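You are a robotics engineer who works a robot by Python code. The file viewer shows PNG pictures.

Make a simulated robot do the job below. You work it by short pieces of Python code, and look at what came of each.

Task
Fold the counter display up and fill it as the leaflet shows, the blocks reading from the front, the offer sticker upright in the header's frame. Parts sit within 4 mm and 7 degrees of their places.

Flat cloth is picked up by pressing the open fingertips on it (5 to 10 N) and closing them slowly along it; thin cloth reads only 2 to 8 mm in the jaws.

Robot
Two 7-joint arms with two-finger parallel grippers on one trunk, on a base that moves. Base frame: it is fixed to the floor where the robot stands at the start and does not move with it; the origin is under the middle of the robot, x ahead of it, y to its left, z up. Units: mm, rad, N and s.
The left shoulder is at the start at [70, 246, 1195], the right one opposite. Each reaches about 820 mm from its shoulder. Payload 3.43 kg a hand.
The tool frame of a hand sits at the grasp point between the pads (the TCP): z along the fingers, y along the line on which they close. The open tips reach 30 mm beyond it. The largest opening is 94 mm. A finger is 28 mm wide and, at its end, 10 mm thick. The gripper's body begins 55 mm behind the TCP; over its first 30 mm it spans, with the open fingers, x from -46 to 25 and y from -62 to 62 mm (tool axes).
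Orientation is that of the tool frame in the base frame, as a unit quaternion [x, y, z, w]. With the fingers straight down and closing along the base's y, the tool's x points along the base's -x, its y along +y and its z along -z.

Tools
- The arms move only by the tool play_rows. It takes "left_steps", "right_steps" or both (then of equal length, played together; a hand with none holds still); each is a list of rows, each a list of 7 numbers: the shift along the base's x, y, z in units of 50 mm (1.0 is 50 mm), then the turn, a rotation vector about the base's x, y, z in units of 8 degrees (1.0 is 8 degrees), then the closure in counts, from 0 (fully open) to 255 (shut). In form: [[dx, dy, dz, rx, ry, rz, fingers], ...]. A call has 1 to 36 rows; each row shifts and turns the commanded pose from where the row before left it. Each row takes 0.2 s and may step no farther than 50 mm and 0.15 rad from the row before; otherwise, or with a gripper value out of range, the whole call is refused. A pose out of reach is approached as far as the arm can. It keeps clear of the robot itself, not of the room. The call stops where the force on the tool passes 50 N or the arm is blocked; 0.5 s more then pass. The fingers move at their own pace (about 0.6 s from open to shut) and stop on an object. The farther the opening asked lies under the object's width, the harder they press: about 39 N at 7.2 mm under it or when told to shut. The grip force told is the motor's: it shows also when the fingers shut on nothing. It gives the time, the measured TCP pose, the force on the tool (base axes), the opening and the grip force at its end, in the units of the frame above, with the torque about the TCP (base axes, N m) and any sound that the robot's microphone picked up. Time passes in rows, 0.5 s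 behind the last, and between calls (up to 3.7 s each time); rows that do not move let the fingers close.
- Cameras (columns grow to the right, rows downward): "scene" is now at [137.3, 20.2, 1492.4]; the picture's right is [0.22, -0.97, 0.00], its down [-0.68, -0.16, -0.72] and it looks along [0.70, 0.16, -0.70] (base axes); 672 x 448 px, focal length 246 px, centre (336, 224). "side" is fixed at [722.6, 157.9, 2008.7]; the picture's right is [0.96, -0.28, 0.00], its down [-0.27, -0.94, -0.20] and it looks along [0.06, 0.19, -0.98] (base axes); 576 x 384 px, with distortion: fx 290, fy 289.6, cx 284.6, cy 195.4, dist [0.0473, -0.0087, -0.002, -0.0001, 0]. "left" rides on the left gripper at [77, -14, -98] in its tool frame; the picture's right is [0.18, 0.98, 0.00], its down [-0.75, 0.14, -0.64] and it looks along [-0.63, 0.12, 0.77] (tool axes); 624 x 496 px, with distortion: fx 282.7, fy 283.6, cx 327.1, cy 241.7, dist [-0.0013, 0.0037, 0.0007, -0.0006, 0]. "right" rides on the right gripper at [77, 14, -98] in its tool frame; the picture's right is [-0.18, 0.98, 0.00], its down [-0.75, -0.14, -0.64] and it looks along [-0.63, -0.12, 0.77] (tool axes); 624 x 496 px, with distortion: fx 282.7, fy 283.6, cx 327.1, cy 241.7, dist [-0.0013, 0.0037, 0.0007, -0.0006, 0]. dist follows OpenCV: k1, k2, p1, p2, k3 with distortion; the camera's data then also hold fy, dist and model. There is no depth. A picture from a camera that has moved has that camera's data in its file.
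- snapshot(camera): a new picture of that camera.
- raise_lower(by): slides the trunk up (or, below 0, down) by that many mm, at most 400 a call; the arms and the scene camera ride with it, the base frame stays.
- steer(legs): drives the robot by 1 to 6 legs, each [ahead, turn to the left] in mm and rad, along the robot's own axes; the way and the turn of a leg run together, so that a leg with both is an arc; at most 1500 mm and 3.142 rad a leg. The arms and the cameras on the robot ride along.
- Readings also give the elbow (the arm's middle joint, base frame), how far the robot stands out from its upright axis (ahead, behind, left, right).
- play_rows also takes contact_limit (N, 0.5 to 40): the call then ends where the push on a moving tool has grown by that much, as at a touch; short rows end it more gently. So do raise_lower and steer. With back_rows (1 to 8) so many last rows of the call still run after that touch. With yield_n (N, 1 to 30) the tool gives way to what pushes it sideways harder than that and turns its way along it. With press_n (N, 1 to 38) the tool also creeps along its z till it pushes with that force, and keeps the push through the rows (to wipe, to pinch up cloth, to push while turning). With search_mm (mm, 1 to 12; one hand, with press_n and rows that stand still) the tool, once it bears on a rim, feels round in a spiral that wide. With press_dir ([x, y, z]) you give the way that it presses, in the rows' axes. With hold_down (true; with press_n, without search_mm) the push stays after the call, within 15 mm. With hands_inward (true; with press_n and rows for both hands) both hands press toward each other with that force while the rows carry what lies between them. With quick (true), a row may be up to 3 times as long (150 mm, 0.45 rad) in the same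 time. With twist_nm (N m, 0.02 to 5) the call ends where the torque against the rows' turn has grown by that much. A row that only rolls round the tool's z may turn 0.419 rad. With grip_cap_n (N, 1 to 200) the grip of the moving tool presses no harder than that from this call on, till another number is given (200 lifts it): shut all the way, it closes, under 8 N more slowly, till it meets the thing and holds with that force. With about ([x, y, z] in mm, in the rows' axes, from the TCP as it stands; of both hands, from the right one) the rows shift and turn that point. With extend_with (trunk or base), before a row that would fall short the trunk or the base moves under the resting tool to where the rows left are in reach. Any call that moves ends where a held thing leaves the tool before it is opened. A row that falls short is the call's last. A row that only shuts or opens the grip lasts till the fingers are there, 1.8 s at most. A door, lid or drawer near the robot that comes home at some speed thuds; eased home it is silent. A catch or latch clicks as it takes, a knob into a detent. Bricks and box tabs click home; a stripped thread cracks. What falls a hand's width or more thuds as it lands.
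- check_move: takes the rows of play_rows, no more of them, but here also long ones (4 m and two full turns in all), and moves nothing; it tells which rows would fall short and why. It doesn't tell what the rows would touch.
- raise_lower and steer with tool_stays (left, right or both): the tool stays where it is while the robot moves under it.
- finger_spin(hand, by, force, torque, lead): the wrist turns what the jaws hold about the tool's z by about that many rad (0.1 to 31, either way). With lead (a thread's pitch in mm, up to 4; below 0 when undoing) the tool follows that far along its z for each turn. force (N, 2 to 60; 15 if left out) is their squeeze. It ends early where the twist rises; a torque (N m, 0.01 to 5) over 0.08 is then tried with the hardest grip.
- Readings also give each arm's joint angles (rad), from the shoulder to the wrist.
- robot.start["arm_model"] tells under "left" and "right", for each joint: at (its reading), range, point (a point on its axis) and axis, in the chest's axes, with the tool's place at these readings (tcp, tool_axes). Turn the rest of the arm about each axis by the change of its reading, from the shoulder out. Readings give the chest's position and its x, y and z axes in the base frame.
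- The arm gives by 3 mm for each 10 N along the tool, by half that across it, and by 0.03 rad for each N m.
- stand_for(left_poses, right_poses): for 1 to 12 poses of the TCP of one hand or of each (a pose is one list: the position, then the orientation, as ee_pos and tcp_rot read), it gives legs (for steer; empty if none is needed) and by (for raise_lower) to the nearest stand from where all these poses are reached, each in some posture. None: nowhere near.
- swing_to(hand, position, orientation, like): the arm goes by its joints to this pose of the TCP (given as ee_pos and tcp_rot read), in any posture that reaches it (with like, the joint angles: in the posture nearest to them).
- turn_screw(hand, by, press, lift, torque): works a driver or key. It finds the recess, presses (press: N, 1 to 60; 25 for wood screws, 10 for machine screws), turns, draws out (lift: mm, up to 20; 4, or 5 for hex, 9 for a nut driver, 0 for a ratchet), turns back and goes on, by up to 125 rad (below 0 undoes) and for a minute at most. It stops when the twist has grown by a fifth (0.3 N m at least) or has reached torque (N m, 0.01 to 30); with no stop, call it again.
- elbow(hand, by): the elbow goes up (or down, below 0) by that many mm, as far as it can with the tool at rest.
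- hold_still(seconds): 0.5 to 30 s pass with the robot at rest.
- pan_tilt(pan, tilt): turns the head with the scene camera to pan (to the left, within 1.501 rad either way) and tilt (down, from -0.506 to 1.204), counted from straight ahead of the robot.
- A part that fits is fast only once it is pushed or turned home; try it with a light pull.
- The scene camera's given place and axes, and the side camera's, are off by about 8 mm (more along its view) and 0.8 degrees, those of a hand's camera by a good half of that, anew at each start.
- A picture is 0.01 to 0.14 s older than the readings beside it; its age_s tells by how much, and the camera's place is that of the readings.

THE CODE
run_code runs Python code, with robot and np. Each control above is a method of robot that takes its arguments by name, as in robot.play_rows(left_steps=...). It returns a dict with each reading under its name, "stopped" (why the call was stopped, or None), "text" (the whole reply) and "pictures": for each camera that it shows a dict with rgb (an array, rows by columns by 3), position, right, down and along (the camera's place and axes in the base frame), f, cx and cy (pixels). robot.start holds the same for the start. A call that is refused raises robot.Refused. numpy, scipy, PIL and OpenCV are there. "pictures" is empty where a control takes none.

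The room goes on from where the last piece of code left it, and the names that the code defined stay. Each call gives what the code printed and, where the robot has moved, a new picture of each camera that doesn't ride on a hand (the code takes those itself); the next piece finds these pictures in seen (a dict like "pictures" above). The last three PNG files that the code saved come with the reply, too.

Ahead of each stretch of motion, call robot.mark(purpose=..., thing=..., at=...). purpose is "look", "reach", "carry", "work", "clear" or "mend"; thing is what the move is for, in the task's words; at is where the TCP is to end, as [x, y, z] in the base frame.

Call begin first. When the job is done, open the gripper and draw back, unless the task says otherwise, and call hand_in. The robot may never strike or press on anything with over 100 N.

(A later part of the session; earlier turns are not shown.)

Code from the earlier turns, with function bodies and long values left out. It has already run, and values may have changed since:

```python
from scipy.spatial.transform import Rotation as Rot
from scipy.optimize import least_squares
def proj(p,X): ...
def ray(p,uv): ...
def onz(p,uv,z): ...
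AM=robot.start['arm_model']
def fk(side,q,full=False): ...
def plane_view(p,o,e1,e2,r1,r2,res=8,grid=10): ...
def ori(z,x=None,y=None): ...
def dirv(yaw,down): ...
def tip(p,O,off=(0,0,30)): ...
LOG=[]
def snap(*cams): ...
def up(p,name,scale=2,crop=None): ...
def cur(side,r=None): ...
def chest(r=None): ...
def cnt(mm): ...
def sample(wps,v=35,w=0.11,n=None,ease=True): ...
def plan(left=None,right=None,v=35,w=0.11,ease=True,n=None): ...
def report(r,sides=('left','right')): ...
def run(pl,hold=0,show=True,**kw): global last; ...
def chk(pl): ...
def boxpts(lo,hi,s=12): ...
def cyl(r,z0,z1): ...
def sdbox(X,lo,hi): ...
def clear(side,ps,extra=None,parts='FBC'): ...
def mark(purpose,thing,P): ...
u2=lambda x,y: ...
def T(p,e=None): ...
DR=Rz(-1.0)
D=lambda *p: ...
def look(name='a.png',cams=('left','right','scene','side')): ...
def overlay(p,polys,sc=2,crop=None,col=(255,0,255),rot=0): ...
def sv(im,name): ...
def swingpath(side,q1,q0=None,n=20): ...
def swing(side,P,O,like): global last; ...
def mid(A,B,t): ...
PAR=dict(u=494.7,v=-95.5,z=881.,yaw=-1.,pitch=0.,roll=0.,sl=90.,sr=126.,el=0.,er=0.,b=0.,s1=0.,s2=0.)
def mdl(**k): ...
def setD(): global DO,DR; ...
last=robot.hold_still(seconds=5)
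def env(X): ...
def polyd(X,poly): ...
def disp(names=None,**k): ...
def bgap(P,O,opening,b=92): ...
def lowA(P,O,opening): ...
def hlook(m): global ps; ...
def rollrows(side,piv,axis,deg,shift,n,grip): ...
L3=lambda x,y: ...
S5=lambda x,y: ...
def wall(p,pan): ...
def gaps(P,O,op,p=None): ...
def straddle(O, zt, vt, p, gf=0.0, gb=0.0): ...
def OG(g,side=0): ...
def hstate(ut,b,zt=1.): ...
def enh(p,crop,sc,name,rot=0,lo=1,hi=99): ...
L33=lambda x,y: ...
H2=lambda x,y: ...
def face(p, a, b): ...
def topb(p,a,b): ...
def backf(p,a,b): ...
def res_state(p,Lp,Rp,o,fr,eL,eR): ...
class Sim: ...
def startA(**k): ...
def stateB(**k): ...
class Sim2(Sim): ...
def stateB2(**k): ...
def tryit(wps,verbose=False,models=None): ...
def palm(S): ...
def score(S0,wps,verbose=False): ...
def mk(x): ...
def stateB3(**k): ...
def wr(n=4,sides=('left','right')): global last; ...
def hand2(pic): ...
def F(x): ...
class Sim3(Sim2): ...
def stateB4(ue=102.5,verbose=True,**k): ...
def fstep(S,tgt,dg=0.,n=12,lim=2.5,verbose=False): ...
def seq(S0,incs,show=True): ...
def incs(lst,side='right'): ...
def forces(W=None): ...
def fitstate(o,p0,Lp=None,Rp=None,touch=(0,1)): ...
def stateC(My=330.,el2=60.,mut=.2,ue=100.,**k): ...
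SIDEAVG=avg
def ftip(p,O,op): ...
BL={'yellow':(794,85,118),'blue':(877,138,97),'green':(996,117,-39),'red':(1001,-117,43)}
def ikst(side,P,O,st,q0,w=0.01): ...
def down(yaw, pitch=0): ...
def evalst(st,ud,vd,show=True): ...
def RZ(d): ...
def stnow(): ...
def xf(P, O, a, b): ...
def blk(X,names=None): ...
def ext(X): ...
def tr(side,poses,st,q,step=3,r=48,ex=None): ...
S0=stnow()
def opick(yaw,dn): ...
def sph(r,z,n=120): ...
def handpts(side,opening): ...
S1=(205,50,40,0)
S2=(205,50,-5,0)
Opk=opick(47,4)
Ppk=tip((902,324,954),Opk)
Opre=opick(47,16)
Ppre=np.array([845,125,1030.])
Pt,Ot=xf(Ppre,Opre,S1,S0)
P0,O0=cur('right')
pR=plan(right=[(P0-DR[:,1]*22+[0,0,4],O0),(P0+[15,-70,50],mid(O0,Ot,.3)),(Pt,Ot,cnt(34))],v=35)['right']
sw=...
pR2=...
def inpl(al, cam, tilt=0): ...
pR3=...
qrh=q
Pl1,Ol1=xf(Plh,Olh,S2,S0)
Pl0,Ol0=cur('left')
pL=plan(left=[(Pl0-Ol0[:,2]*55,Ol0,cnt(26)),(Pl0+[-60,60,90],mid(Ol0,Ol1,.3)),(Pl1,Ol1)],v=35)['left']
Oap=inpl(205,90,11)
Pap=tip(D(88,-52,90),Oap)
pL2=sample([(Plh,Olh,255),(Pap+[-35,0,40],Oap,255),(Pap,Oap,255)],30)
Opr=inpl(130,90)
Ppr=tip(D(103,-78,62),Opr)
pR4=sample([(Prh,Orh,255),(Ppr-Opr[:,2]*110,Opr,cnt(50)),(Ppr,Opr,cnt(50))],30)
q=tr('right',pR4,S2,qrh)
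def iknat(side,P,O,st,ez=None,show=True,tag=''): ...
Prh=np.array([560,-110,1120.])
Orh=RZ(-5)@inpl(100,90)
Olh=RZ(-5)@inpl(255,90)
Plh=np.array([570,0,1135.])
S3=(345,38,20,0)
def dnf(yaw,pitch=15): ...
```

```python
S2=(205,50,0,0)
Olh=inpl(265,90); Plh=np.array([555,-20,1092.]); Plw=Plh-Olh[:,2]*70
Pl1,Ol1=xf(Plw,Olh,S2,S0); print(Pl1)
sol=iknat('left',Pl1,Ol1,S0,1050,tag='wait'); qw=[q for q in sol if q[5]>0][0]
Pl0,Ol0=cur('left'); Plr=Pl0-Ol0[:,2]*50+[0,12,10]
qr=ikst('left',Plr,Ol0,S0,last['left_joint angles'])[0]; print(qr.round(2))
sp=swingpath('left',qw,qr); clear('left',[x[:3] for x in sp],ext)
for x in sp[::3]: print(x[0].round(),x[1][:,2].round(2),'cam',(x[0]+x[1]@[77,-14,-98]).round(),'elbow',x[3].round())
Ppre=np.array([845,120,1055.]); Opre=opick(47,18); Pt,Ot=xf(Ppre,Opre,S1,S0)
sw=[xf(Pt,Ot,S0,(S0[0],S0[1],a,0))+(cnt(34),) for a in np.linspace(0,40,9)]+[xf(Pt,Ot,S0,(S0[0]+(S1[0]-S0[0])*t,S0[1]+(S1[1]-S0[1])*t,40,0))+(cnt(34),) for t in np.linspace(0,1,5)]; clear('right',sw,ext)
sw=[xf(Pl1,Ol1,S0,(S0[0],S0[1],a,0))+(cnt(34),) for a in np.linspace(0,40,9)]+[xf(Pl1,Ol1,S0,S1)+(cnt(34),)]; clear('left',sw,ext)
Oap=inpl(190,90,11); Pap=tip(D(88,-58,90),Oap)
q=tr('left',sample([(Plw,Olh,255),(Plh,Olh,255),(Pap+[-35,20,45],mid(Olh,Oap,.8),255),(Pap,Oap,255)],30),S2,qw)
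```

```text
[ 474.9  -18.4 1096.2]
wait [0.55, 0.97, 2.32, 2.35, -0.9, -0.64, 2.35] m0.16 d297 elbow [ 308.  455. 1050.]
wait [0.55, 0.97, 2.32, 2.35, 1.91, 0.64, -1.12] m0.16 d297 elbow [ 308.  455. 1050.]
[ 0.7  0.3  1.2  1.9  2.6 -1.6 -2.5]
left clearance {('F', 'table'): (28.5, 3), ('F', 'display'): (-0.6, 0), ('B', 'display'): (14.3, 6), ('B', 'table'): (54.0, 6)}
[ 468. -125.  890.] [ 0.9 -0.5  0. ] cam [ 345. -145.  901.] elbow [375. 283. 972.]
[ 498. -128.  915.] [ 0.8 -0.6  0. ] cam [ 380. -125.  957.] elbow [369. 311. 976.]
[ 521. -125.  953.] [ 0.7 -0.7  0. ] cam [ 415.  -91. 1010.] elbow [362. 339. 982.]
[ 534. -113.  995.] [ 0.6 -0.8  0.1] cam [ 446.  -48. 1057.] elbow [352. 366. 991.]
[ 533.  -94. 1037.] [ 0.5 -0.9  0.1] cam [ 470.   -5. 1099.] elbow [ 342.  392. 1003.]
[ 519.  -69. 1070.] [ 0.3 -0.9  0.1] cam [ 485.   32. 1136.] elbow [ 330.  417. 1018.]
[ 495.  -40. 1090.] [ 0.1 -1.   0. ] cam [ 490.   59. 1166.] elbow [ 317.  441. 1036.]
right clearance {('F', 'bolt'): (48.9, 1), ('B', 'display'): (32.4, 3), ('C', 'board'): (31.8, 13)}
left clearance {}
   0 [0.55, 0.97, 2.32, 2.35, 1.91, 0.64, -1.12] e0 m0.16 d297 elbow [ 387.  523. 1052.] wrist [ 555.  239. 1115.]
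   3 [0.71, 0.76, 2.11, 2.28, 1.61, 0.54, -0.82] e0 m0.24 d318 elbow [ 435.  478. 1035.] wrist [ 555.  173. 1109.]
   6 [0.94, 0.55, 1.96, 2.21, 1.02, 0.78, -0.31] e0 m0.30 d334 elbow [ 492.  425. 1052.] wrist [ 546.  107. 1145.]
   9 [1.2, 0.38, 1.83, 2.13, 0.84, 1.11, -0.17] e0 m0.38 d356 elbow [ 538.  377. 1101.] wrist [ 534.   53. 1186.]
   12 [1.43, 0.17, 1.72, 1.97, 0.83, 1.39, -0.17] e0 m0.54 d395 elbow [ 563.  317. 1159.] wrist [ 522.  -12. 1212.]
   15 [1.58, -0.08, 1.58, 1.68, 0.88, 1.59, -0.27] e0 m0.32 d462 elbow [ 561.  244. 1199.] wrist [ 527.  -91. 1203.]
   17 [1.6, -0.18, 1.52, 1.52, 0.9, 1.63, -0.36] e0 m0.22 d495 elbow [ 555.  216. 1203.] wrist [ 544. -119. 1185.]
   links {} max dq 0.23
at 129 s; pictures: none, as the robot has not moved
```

```python
Plr=Pl0-Ol0[:,2]*62+[-6,8,32]
qr=ikst('left',Plr,Ol0,S0,last['left_joint angles'])[0]; print(qr.round(2))
sp=swingpath('left',qw,qr); clear('left',[x[:3] for x in sp],ext)
P0,O0=cur('right')
pr=plan(right=[(P0-DR[:,1]*22+[0,0,4],O0),(P0+[15,-70,55],mid(O0,Ot,.3)),(Pt,Ot,cnt(34))],v=32)['right']; n=len(pr)-1
pl=[(Pl0,Ol0,255),(Pl0,Ol0,255),(Pl0,Ol0,cnt(26))]+sample([(Pl0,Ol0,cnt(26)),(Pl0-Ol0[:,2]*48,Ol0,cnt(26)),(Plr,Ol0,cnt(26))],n=n-2)[1:]
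clear('left',pl[3:],ext); clear('right',pr[1:],ext); print(len(pl),len(pr)); chk({'left':pl,'right':pr})
mark('clear','counter display (let go)',Plr)
r=run({'left':pl,'right':pr})
ps=look(); sv(overlay(ps['scene'],mdl(sr=90,pitch=0,z=880.5),5,(330,240,490,400)),'b.png'); sv(overlay(ps['left'],mdl(sr=90,pitch=0,z=880.5),3,(130,0,420,330),rot=-1),'a.png')
```

```text
[ 0.7  0.3  1.2  2.   2.6 -1.7 -2.5]
left clearance {('F', 'display'): (25.2, 0), ('F', 'table'): (53.7, 2), ('B', 'display'): (32.4, 6)}
left clearance {('F', 'table'): (7.7, 0), ('F', 'display'): (8.9, 4), ('B', 'display'): (21.3, 0)}
right clearance {('F', 'table'): (44.1, 0), ('F', 'press'): (37.4, 1), ('F', 'display'): (5.5, 0), ('B', 'display'): (34.6, 0)}
10 10
9 rows: every row is in reach
t 131.9 stopped: None
  left TCP [ 450.  -121.9  908.2] tip [ 476.3 -136.4  908.6] z [0.876, -0.482, 0.015] x [-0.482, -0.876, -0.012] F [ 0.2  0.  -0.1] M [-0.02, 0.01, -0.01] open 26.0 gf 0.0 q [0.7, 0.3, 1.23, 1.96, 2.59, -1.66, -2.52]
  right TCP [ 661.4 -377.4 1053.4] tip [ 689.7 -373.9 1044.2] z [0.944, 0.115, -0.308] x [-0.12, 0.993, 0.001] F [-1.3  0.7  0.5] M [-0.0, -0.01, 0.0] open 33.8 gf 0.0 q [2.03, 1.7, 0.86, 2.24, 0.02, 0.54, -0.39]
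  >> left joints allow a turn about the tool's z of: [0.698, -5.934]
  >> right joints allow a turn about the tool's z of: [4.712, -2.618]
at 132 s; pictures: scene, side, b.png, a.png
```

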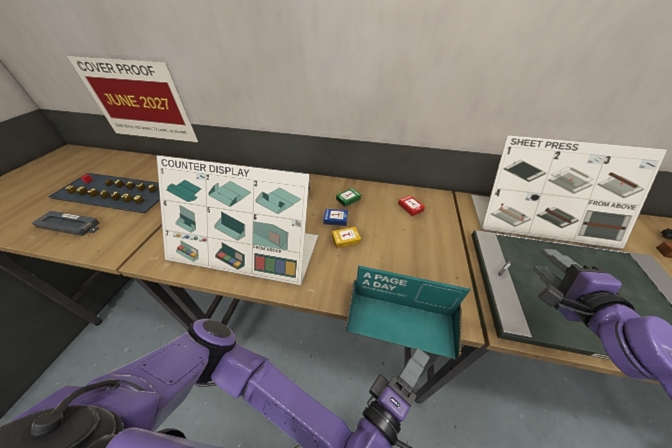

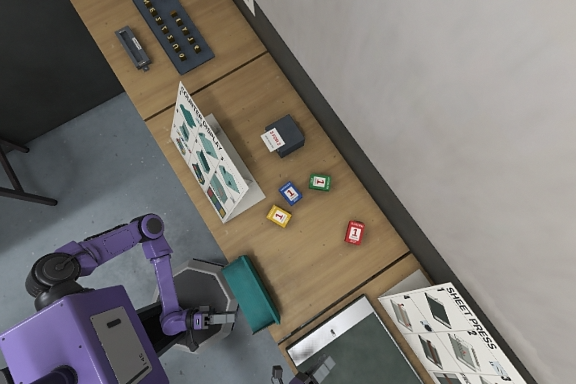

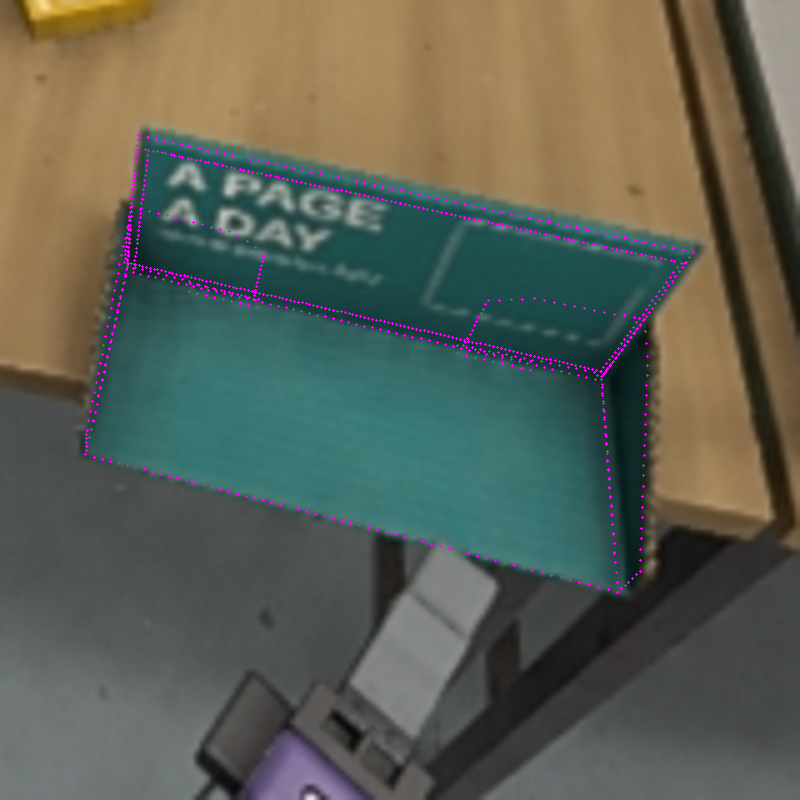

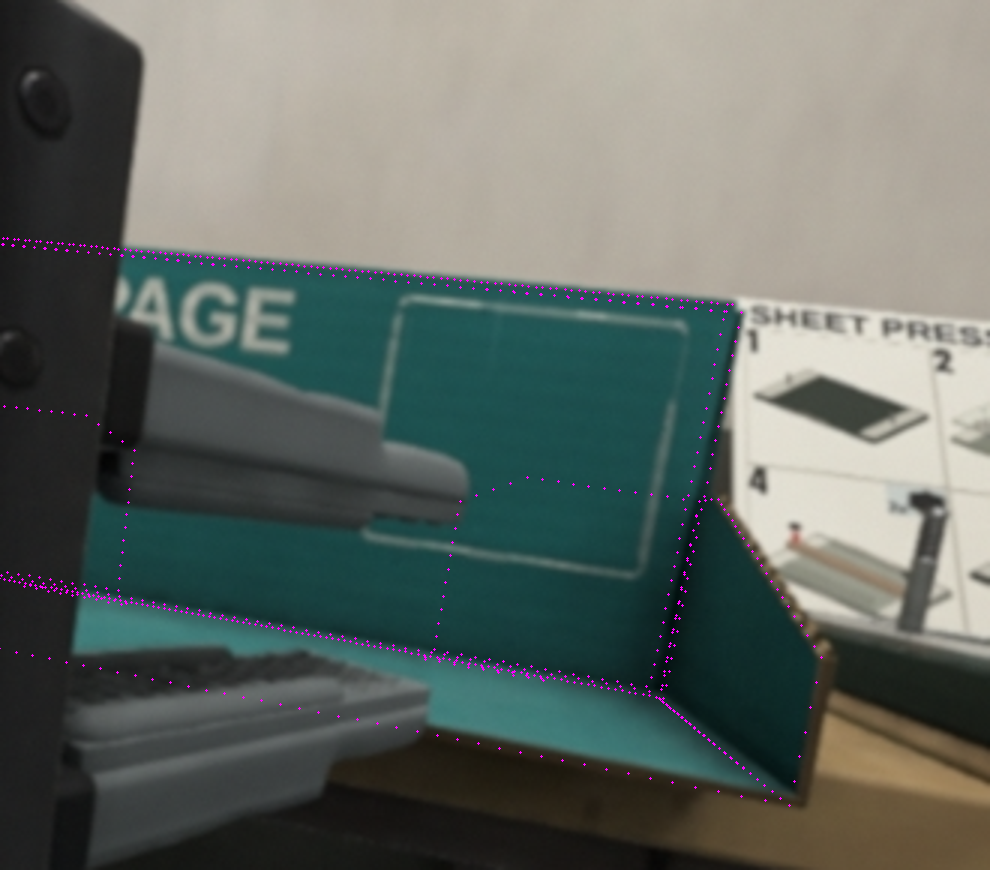

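```python
PAR.update(sr=90.5,pitch=0,z=880.5); setD()
mark('clear','counter display',Pl1)
swing('left',Pl1,Ol1,qw)
S0=stnow(); d=np.array(S1[:2])-S0[:2]; print(S0,np.degrees(np.arctan2(d[1],d[0])),np.linalg.norm(d))
P_,O_=cur('right'); Pl_,Ol_=cur('left')
if abs(last['left_joint angles'][5]-qw[5])<.5 and not last['stopped']:
    mark('reach','offer sticker',Ppre)
    last=robot.steer(legs=[[0,float(np.radians(40-S0[2]))],[float(np.linalg.norm(d)),0]]); report(last); print(stnow())
    ps=look(); up(ps['right'],'c.png',2)
```

```text
t 134.7 stopped: None
  left TCP [ 474.4  -17.3 1097.1] tip [ 474.3  -47.2 1094.4] z [-0.005, -0.996, -0.09] x [0.001, -0.09, 0.996] F [-0.1 -0.3 -0.5] M [0.02, -0.01, 0.03] open 26.0 gf 0.1 q [0.81, 1.07, 2.05, 2.36, 2.21, 0.5, -1.28]
  right TCP [ 661.2 -377.1 1053.8] tip [ 689.5 -373.7 1044.6] z [0.944, 0.115, -0.308] x [-0.12, 0.993, 0.001] F [ 0.1 -0.3 -0.2] M [-0.01, -0.01, -0.02] open 33.8 gf 0.1 q [2.03, 1.7, 0.86, 2.24, 0.03, 0.54, -0.4]
(np.float64(126.34106860117681), np.float64(-18.53737804309804), np.float64(-0.11573850395941158), np.float64(0.29999999999972715)) 41.0664036355932 104.32928485246754
t 138.5 stopped: None
  left TCP [ 473.4  273.4 1095.8] tip [ 492.6  250.6 1093.2] z [0.641, -0.762, -0.087] x [0.056, -0.066, 0.996] F [ 0.1  0.2 -0.3] M [0.01, 0.01, 0.02] open 26.0 gf 0.1 q [0.81, 1.07, 2.04, 2.36, 2.21, 0.48, -1.27]
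  right TCP [ 847.   118.8 1053.4] tip [ 866.6  139.6 1044.2] z [0.65, 0.695, -0.306] x [-0.731, 0.683, -0.002] F [-0.7  1.1  1.2] M [0.01, 0.02, 0.04] open 33.8 gf 0.0 q [2.03, 1.7, 0.86, 2.24, 0.03, 0.54, -0.4]
(np.float64(206.32679025408873), np.float64(50.60193300107494), np.float64(39.84216892723229), np.float64(0.3999999999998636))
at 139 s; pictures: scene, side, c.png
```

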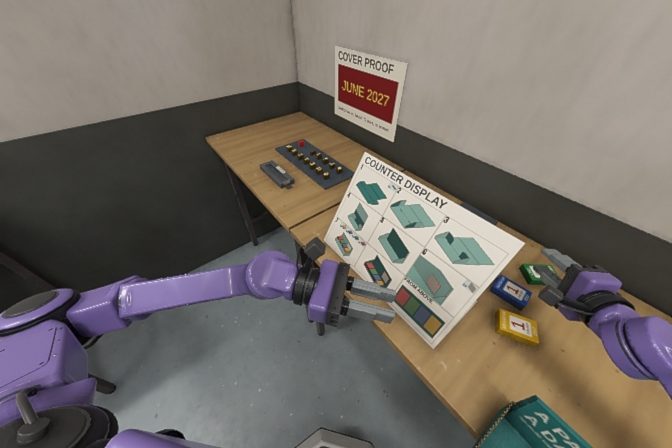

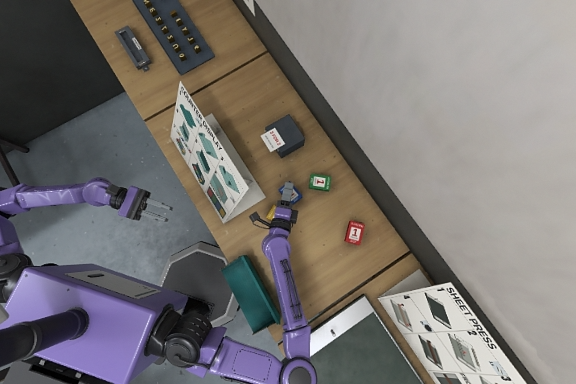

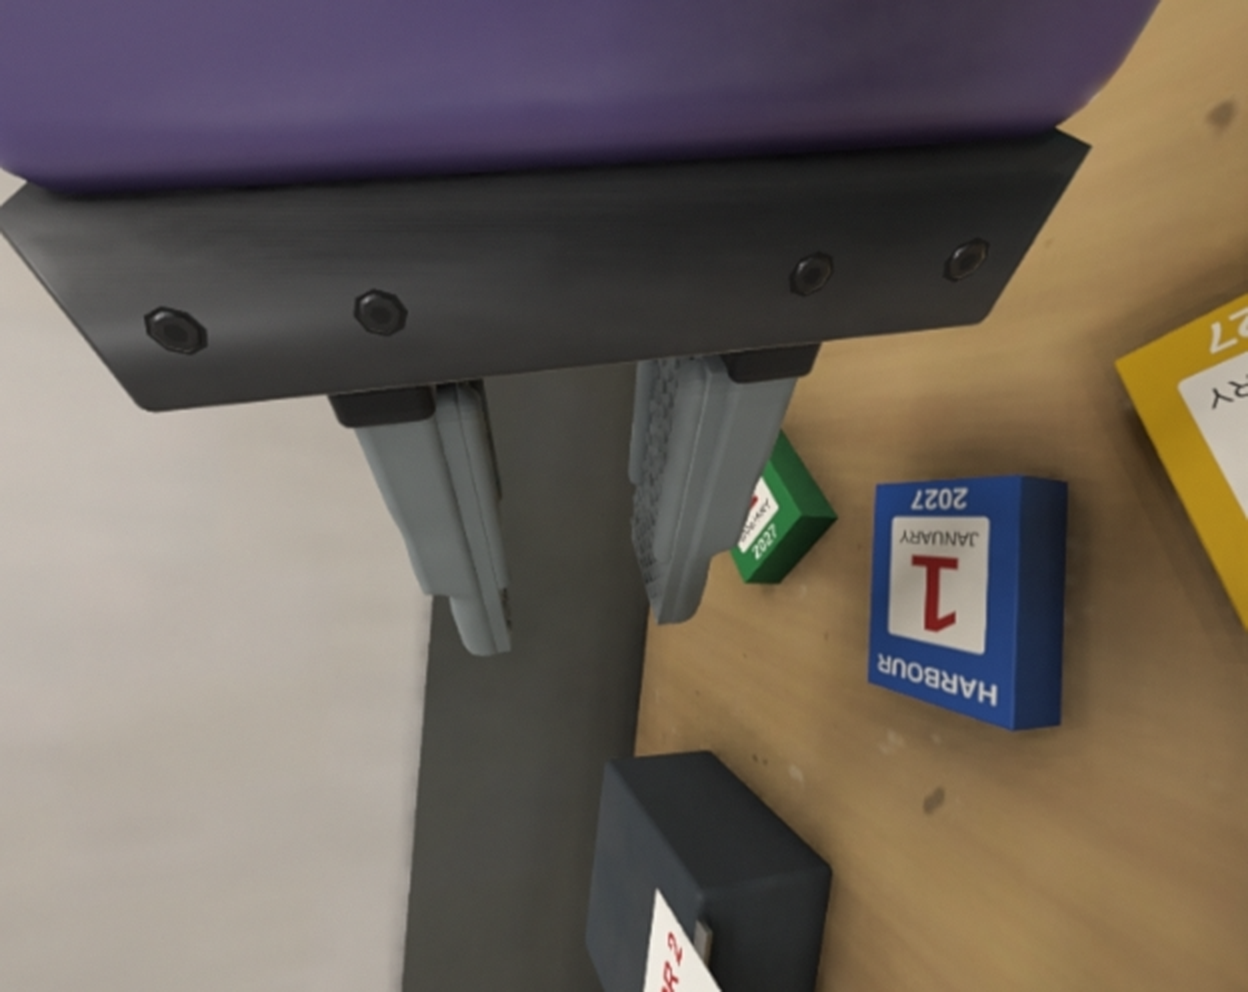

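```python
print(u2(0,0),u2(1248,992))
c=T(ps['right']); RP1=ps['right']
def vert(c,top,bot,z0=879.7):
    B=onz(c,bot,z0); B=np.array(B).ravel(); f=lambda z:proj(c,[B[0],B[1],z[0]])[0]-np.array(top); s=least_squares(f,[z0+30]); return B,s.x[0],s.fun
print('disp back',vert(c,u2(609,763),u2(709,752))); print('disp front',vert(c,u2(700,890),u2(830,870)))
print('blue',vert(c,u2(1022,477),u2(1067,482)),vert(c,u2(1013,729),u2(1060,724)))
print([np.array(onz(c,u2(*p),905)).ravel() for p in[(877,485),(1022,477),(1013,729),(868,682)]])
print('sticker corner',onz(c,u2(658,890),953))
polys=[]
for s in('left','right'):
    P,O=cur(s); op=last[s+'_opening']
    for sg in(1,-1): polys.append([P+O@np.array([x,sg*(op/2+5),z]) for x,z in((-14,30),(14,30),(14,-50),(-14,-50))])
sv(overlay(ps['side'],polys,6,(110,160,320,260)),'a.png')
```

```text
(624.0, 496.0) (0.0, 0.0)
disp back (array([1034.8,  285. ,  879.7]), np.float64(950.1643973083222), array([0.1, 0.7]))
disp front (array([928.5, 286.9, 879.7]), np.float64(950.3234304282385), array([-0.6, -2.9]))
blue (array([857.3,  98.4, 879.7]), np.float64(902.0441499429111), array([-0.1,  0.6])) (array([847.7, 176.6, 879.7]), np.float64(902.5340601764186), array([0. , 0.1]))
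[array([909.6, 105.1, 905. ]), array([855.4,  98.9, 905. ]), array([846.3, 175.8, 905. ]), array([900.4, 182.9, 905. ])]
sticker corner [[958.8 307.4 953. ]]
at 139 s; pictures: a.png
```

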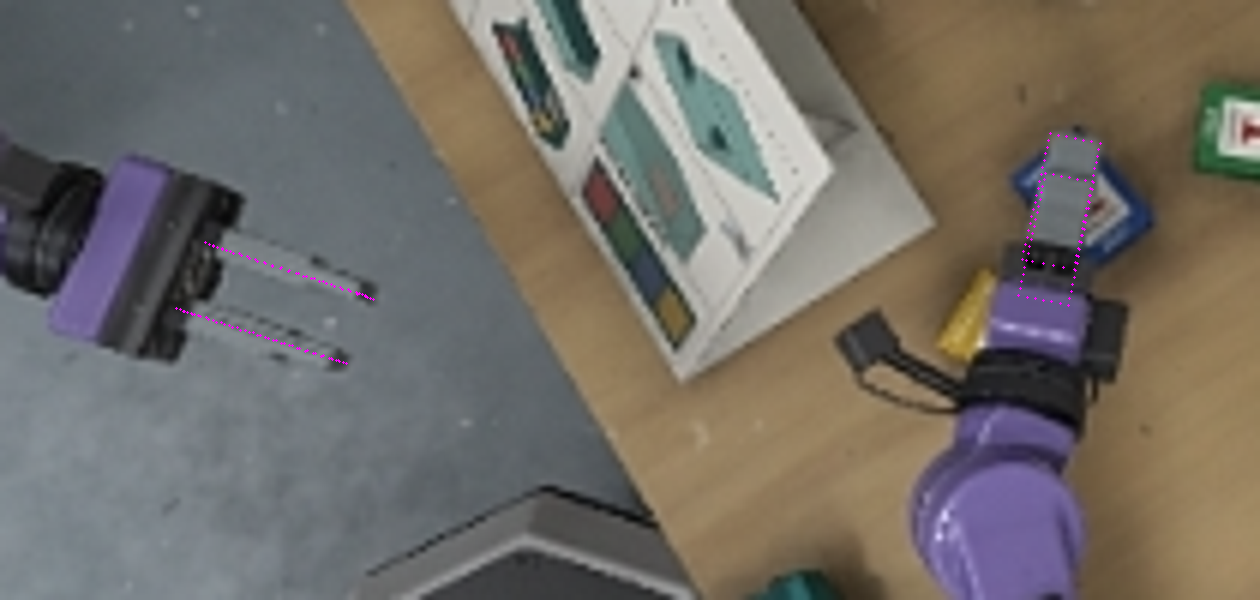

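```python
sv(overlay(SIDEAVG,[],14,(215,150,285,225)),'a.png')
print(onz(T(SIDEAVG),(110+855/6,160+127/6),883),onz(T(SIDEAVG),(110+935/6,160+222/6),883),onz(T(SIDEAVG),(110+833/6,160+170/6),1167),onz(T(SIDEAVG),(110+683/6,160+382/6),885))
best=[]
for i,p in enumerate(LOG):
    if p['name'] in('left','right'):
        c=T(p); X=np.array([740,300,930.]); d=X-c['position']
        if d@c['along']>50:
            q=proj(c,X)[0]
            if 0<q[0]<624 and 0<q[1]<320 and c['position'][0]>520: best.append((i,p['name'],c['position'].round().tolist(),q.round().tolist()))
print(best)
```

```text
[[777.4 263.8 883. ]] [[789.3 181.2 883. ]] [[ 747.3  173.3 1167. ]] [[598.4 176.2 885. ]]
[(82, 'right', [615.0, -259.0, 1187.0], [449.0, 93.0])]
at 139 s; pictures: a.png
```

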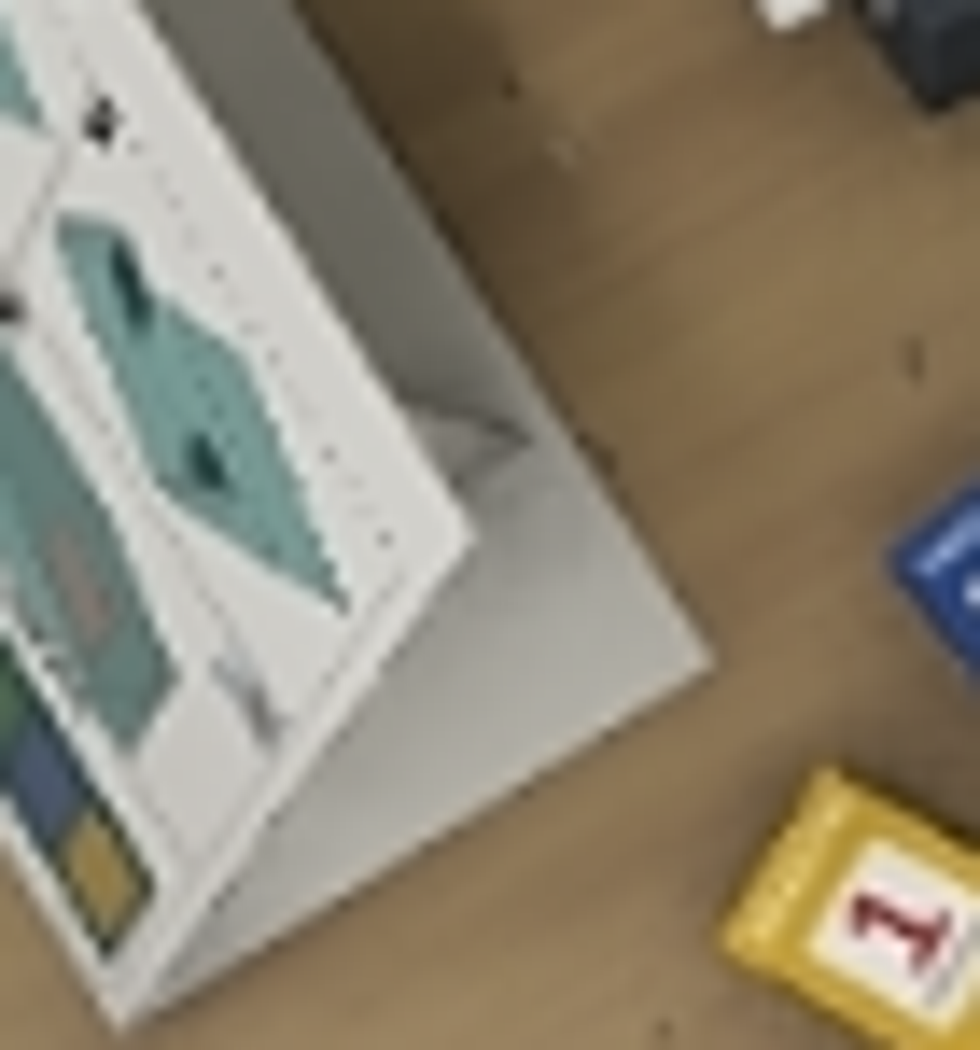

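```python
p=LOG[82]; c=T(p)
g=[[(777,264,883),(620,264,883),(745,264,1160)],[(593,175,885),(789,175,883)],[(598,175,885),(747,175,1167)]]
sv(overlay(p,g,6,(380,20,540,180),rot=2),'a.png')
sc=[q for q in LOG if q['name']=='scene'][3]; sv(overlay(sc,g,7,(250,160,370,300)),'b.png')
ps=look(); sv(overlay(ps['scene'],g,5,(400,180,600,380)),'c.png')
```

```text
at 139 s; pictures: a.png, b.png, c.png
```

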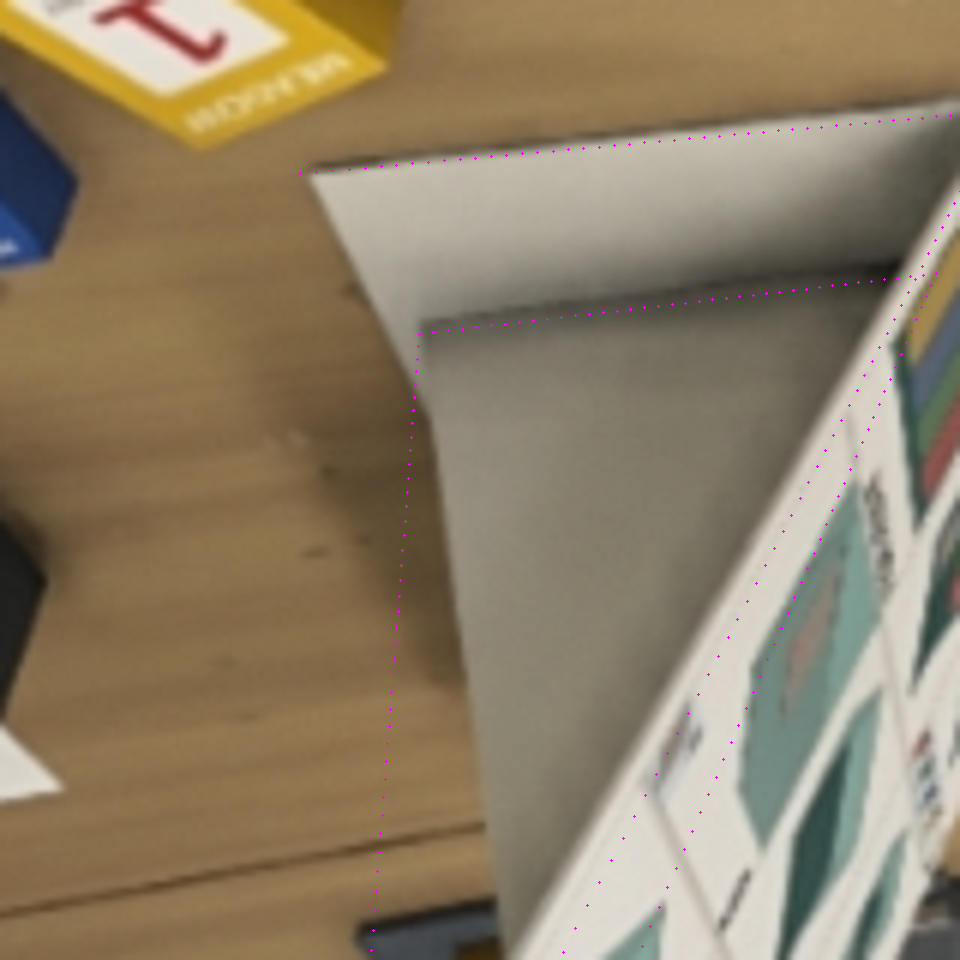

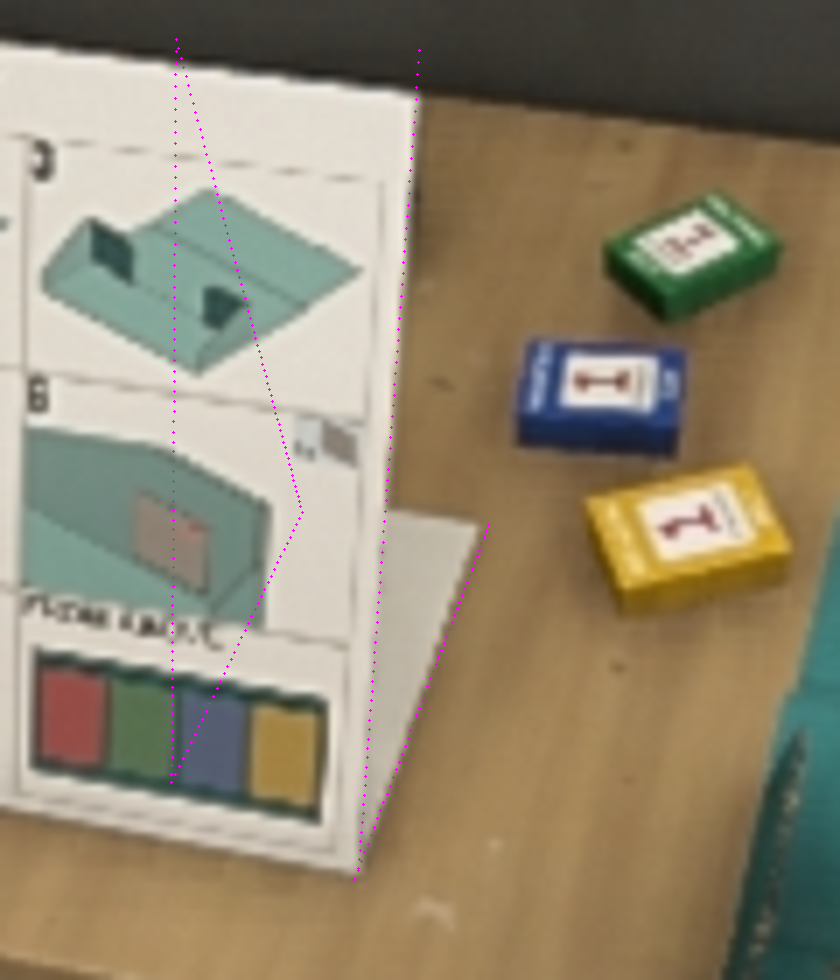

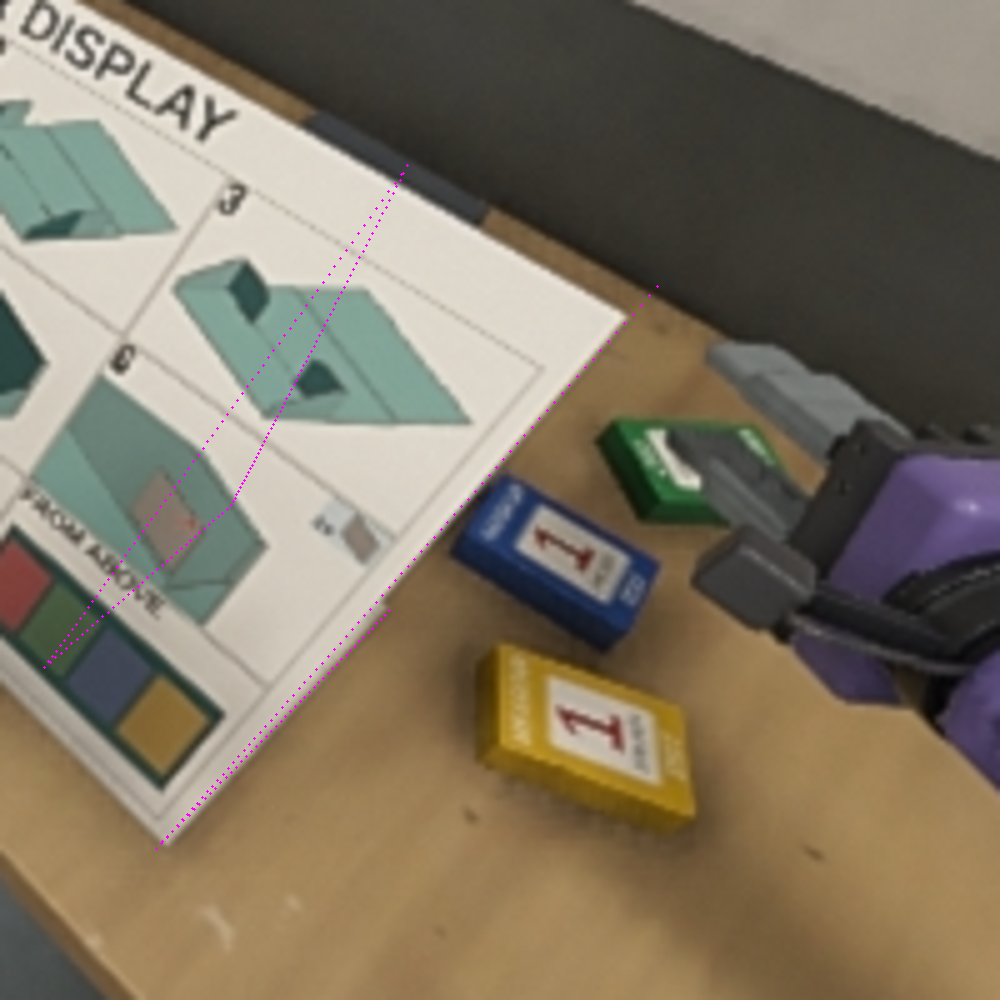

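```python
c=T(LOG[82])
def onv(c,uv,v): d=ray(c,uv)[0]; return c['position']+d*(v-c['position'][1])/d[1]
g=lambda x,y:(540-x/6,180-y/6)
print(onv(c,g(420,330),264),onv(c,g(465,660),264),onv(c,g(503,940),264))
GUS=np.array([(778,264,883),(600,264,883),(712,264,1105)])
def blk(X,names=None):
    d=np.full(len(X),1e9)
    for k,(u,v,y) in BL.items():
        if names is None or k in names: d=np.minimum(d,sdbox((X-[u,v,0])@RZ(y),(-41,-29,880),(41,29,903)))
    return d
BL['blue']=(878,140,97)
def ext(X): return dict(blocks=blk(X),disp=np.minimum(sdbox(X,(926,285,880),(1035,404,950)),sdbox(X,(915,295,940),(930,394,950))),display=np.min(list(disp()(X).values()),0),gus=polyd(X,GUS))
def handpts(side,opening):
    o=opening/2; sy=-1 if side=='left' else 1
    F=np.vstack([boxpts((-14,o,5),(14,o+10,30),7),boxpts((-14,-o-10,5),(14,-o,30),7),boxpts((-14,o,-55),(14,o+17,5),8),boxpts((-14,-o-17,-55),(14,-o,5),8)])
    B=np.vstack([boxpts((-25,-64,-115),(25,64,-55)),boxpts((-47,-45,-115),(-25,45,-70)),cyl(42,-160,-115),sph(60,-190)])
    return F,B,np.vstack([boxpts((62,sy*14-20,-125),(108,sy*14+20,-83)),boxpts((30,-15,-158),(95,25,-115))])
S1=stnow()
for yw,dn in[(55,4),(60,4),(65,4),(70,4),(65,7),(75,6)]:
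    O=opick(yw,dn); P=tip((912-14*np.sin(np.radians(yw)),326,951.5),O); print(yw,dn,end=' '); clear('right',[(P,O,cnt(30))],ext,'BC')
```

```text
[777.1 264.  881.6] [748.1 264.  979.6] [ 728.7  264.  1044.7]
55 4 right clearance {('B', 'table'): (14.6, 0), ('B', 'foot'): (11.1, 0), ('B', 'blocks'): (10.1, 0), ('B', 'gus'): (40.7, 0), ('C', 'board'): (56.2, 0), ('C', 'foot'): (59.7, 0), ('C', 'gus'): (-0.4, 0)}
60 4 right clearance {('B', 'table'): (14.6, 0), ('B', 'foot'): (15.9, 0), ('B', 'blocks'): (4.4, 0), ('B', 'gus'): (50.3, 0), ('C', 'foot'): (59.7, 0), ('C', 'gus'): (-0.9, 0)}
65 4 right clearance {('B', 'table'): (14.6, 0), ('B', 'foot'): (24.2, 0), ('B', 'blocks'): (1.3, 0), ('B', 'gus'): (59.0, 0), ('C', 'foot'): (59.7, 0), ('C', 'blocks'): (57.7, 0), ('C', 'gus'): (2.1, 0)}
70 4 right clearance {('B', 'table'): (14.6, 0), ('B', 'foot'): (34.1, 0), ('B', 'blocks'): (-3.1, 0), ('B', 'disp'): (57.8, 0), ('C', 'foot'): (59.7, 0), ('C', 'blocks'): (52.9, 0), ('C', 'gus'): (6.5, 0)}
65 7 right clearance {('B', 'table'): (19.3, 0), ('B', 'foot'): (27.7, 0), ('B', 'blocks'): (2.6, 0), ('C', 'gus'): (1.3, 0)}
75 6 right clearance {('B', 'table'): (17.7, 0), ('B', 'foot'): (46.1, 0), ('B', 'blocks'): (0.0, 0), ('B', 'disp'): (54.3, 0), ('C', 'blocks'): (52.4, 0), ('C', 'gus'): (20.1, 0)}
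at 139 s; pictures: none, as the robot has not moved
```

```python
S=[snap('side') for i in range(4)]; sa=dict(S[0]); sa['rgb']=np.mean([p['rgb'] for p in S],0).astype(np.uint8)
P,O=cur('left'); sv(plane_view(T(sa),P+O[:,0]*15,O[:,1],O[:,2],(-90,90),(-250,40),4,20),'a.png')
P,O=cur('right'); sv(plane_view(T(sa),P+O[:,1]*25,O[:,0],O[:,2],(-80,130),(-250,40),4,20),'b.png')
```

```text
at 139 s; pictures: a.png, b.png
```

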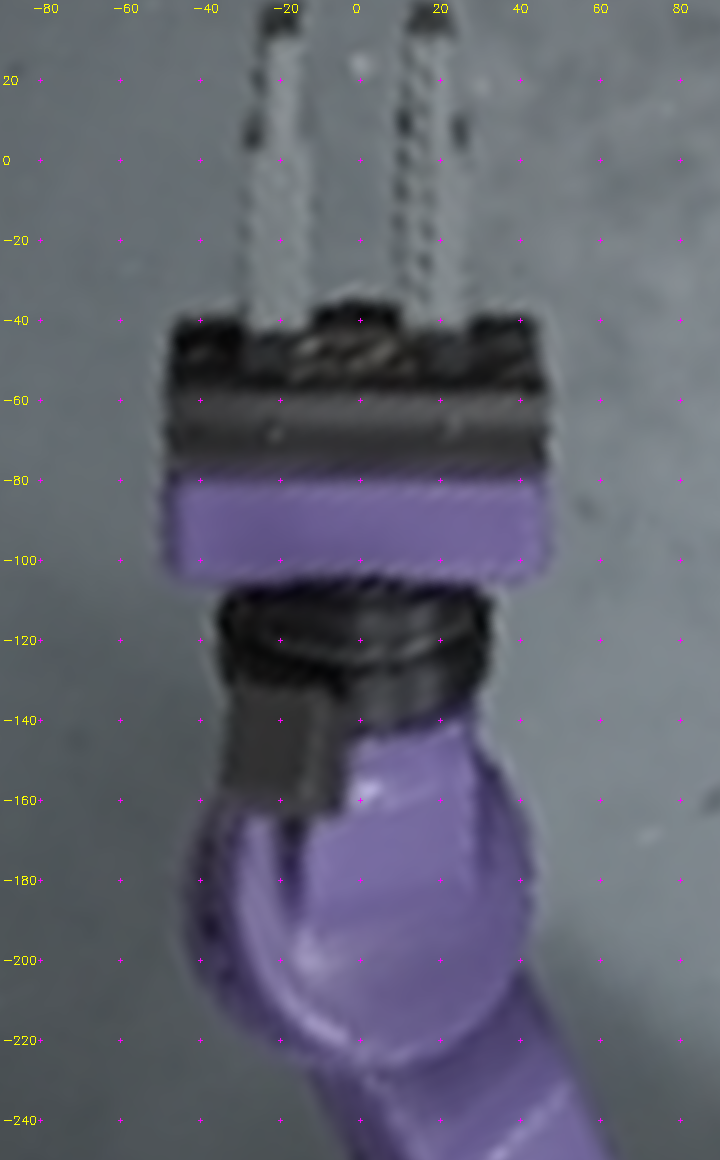

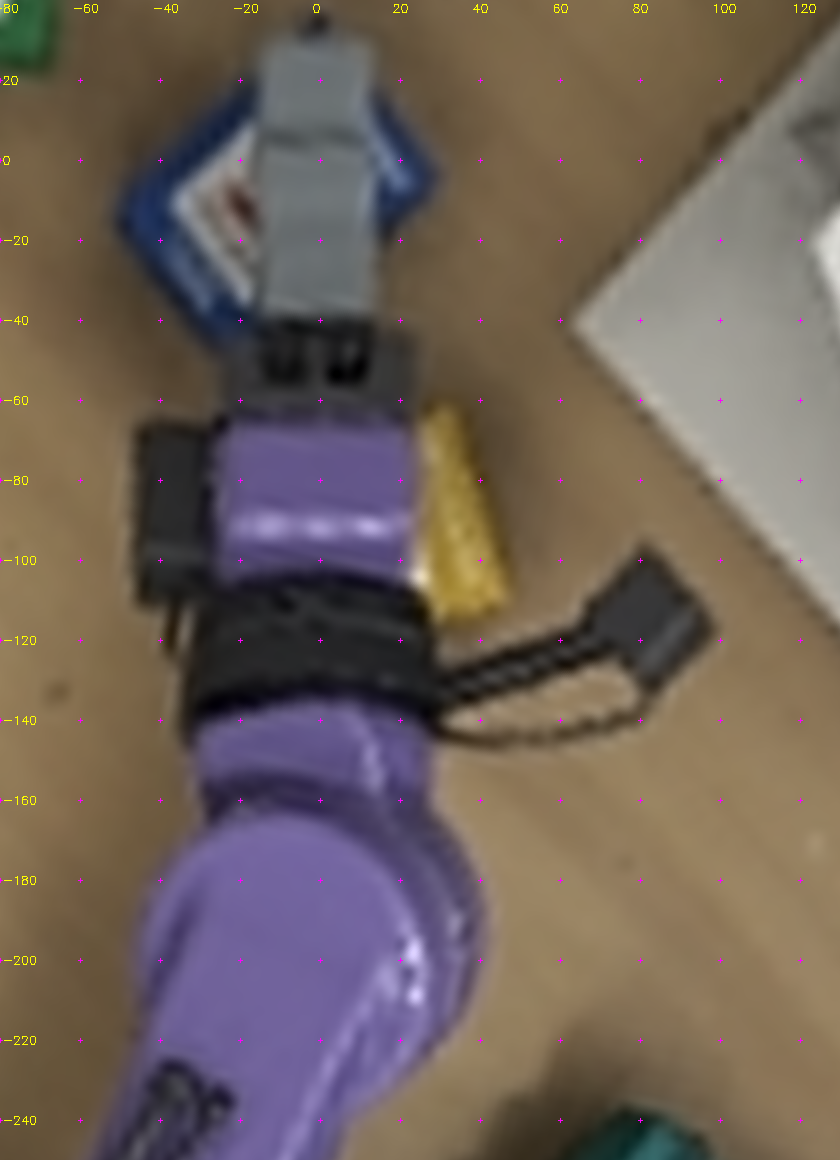

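```python
def handpts(side,opening):
    o=opening/2; sy=-1 if side=='left' else 1; w=max(49,o+16)
    F=np.vstack([boxpts((-14,o,5),(14,o+10,30),7),boxpts((-14,-o-10,5),(14,-o,30),7),boxpts((-14,o,-55),(14,o+17,5),8),boxpts((-14,-o-17,-55),(14,-o,5),8)])
    B=np.vstack([boxpts((-25,-49,-106),(25,49,-52)),boxpts((-15,-w,-75),(15,w,-45)),boxpts((-47,-35,-112),(-25,35,-62)),cyl(36,-165,-106),sph(54,-190)])
    return F,B,np.vstack([sph(24,-110,60)+[82,sy*14,0],boxpts((30,-12,-148),(85,20,-115))])
Opk=opick(70,4); Ppk=tip((899,325,951.5),Opk); clear('right',[(Ppk,Opk,cnt(30))],ext)
Pq=Ppk-Opk[:,2]*62+[0,0,14]
pl=plan(right=[(np.array([862,185,1005.]),opick(62,11),cnt(34)),(Pq,opick(70,6),cnt(34))],v=30)
clear('right',pl['right'],ext); tr('right',pl['right'],S1,last['right_joint angles'],r=42); chk(pl)
mark('reach','offer sticker',Ppk)
r=run(pl); ps=look(); RP2=ps['right']; sv(overlay(ps['right'],[],2,rot=1),'c.png')
```

```text
right clearance {('F', 'table'): (42.3, 0), ('F', 'disp'): (4.7, 0), ('B', 'table'): (28.9, 0), ('B', 'foot'): (43.8, 0), ('B', 'blocks'): (10.3, 0), ('B', 'disp'): (52.7, 0), ('C', 'blocks'): (55.6, 0), ('C', 'gus'): (22.3, 0)}
right clearance {('C', 'board'): (42.0, 2), ('B', 'blocks'): (25.6, 7), ('F', 'blocks'): (40.6, 7), ('F', 'disp'): (42.6, 7), ('B', 'table'): (48.9, 7), ('B', 'foot'): (50.7, 7), ('F', 'table'): (58.6, 7)}
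   0 [2.03, 1.7, 0.86, 2.24, 0.02, 0.54, -0.4] e0 m0.27 d327 elbow [ 600. -320. 1172.] wrist [ 723.  -13. 1112.]
   3 [1.84, 1.46, 0.87, 2.02, -0.85, 0.35, 0.58] e0 m0.50 d385 elbow [ 645. -275. 1193.] wrist [ 762.    9. 1059.]
   6 [1.63, 1.16, 0.92, 1.72, -1.64, 0.55, 1.31] e0 m0.80 d454 elbow [ 688. -201. 1187.] wrist [799.  54. 999.]
   7 [1.62, 1.12, 0.92, 1.68, -1.68, 0.59, 1.35] e0 m0.84 d463 elbow [ 692. -190. 1185.] wrist [803.  61. 992.]
   links {'blocks': (47, 7), 'table': (71, 7)} max dq 0.50
7 rows: every row is in reach
t 140.3 stopped: None
  left TCP [ 473.8  273.8 1095.6] tip [ 493.1  251.  1092.9] z [0.641, -0.762, -0.088] x [0.058, -0.067, 0.996] F [0.1 0.1 0. ] M [-0.01, -0.01, 0.0] open 26.0 gf 0.0 q [0.81, 1.08, 2.04, 2.36, 2.21, 0.48, -1.27]
  right TCP [868.2 240.7 971.7] tip [878.4 268.8 968.5] z [0.338, 0.935, -0.107] x [-0.94, 0.34, 0.002] F [-0.1  0.  -0.5] M [-0.03, 0.02, -0.03] open 33.8 gf 0.0 q [1.64, 1.1, 0.88, 1.67, -1.68, 0.6, 1.35]
  >> right joints allow a turn about the tool's z of: [1.571, -4.363]
at 140 s; pictures: scene, side, c.png
```

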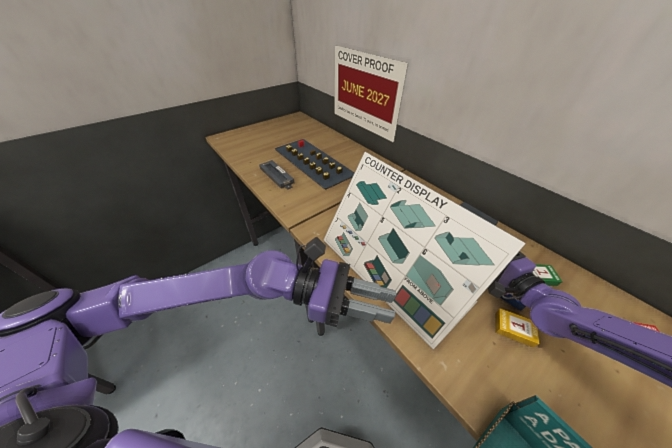

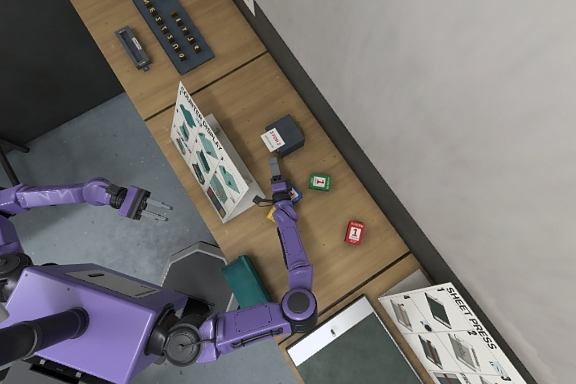

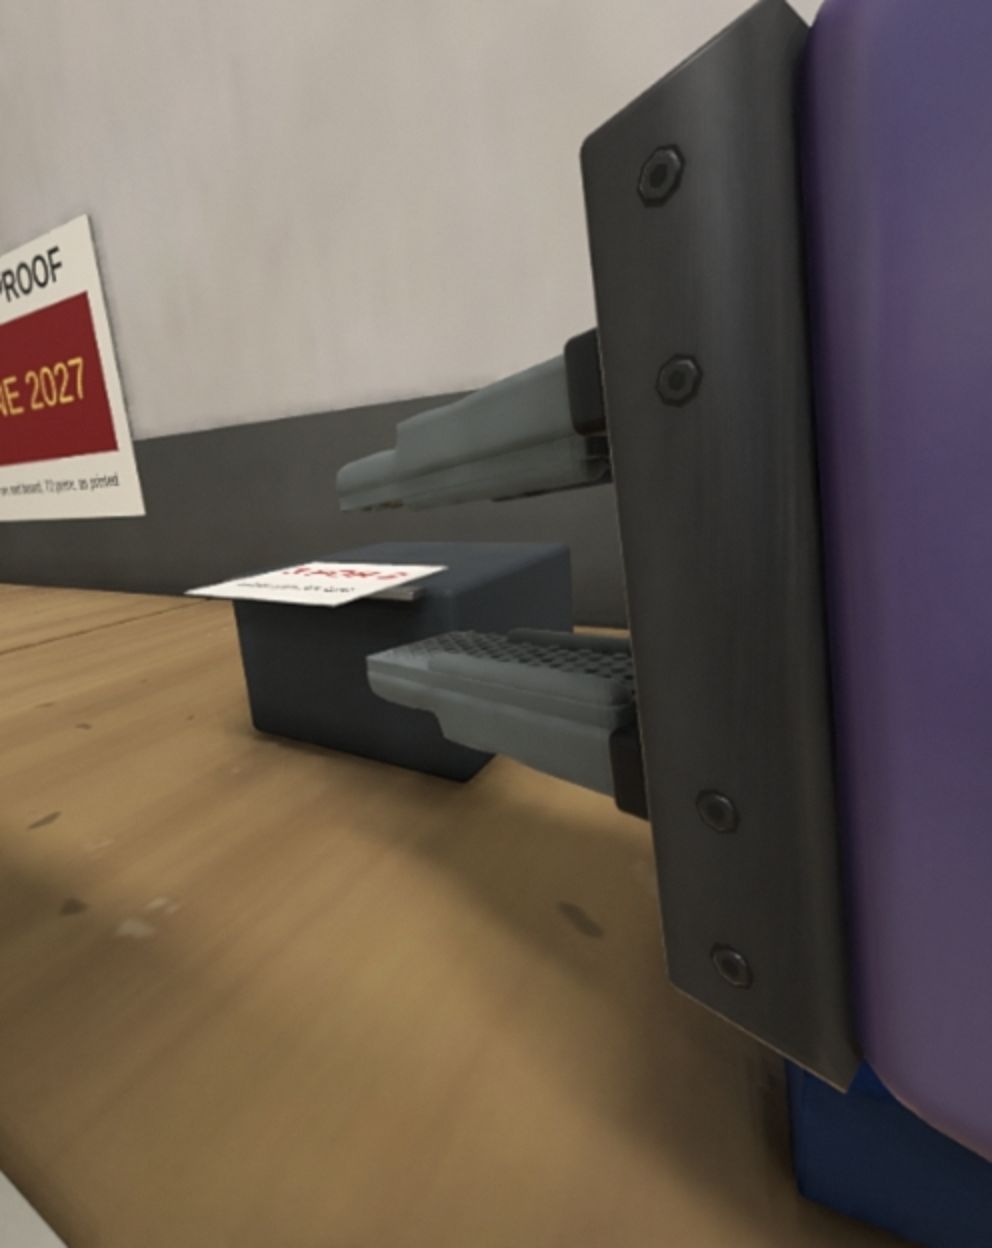

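```python
sv(overlay(RP2,[],9,(310,85,355,235),rot=1),'a.png'); sv(overlay(RP1,[],12,(250,0,320,70)),'b.png')
```

```text
at 140 s; pictures: a.png, b.png
```

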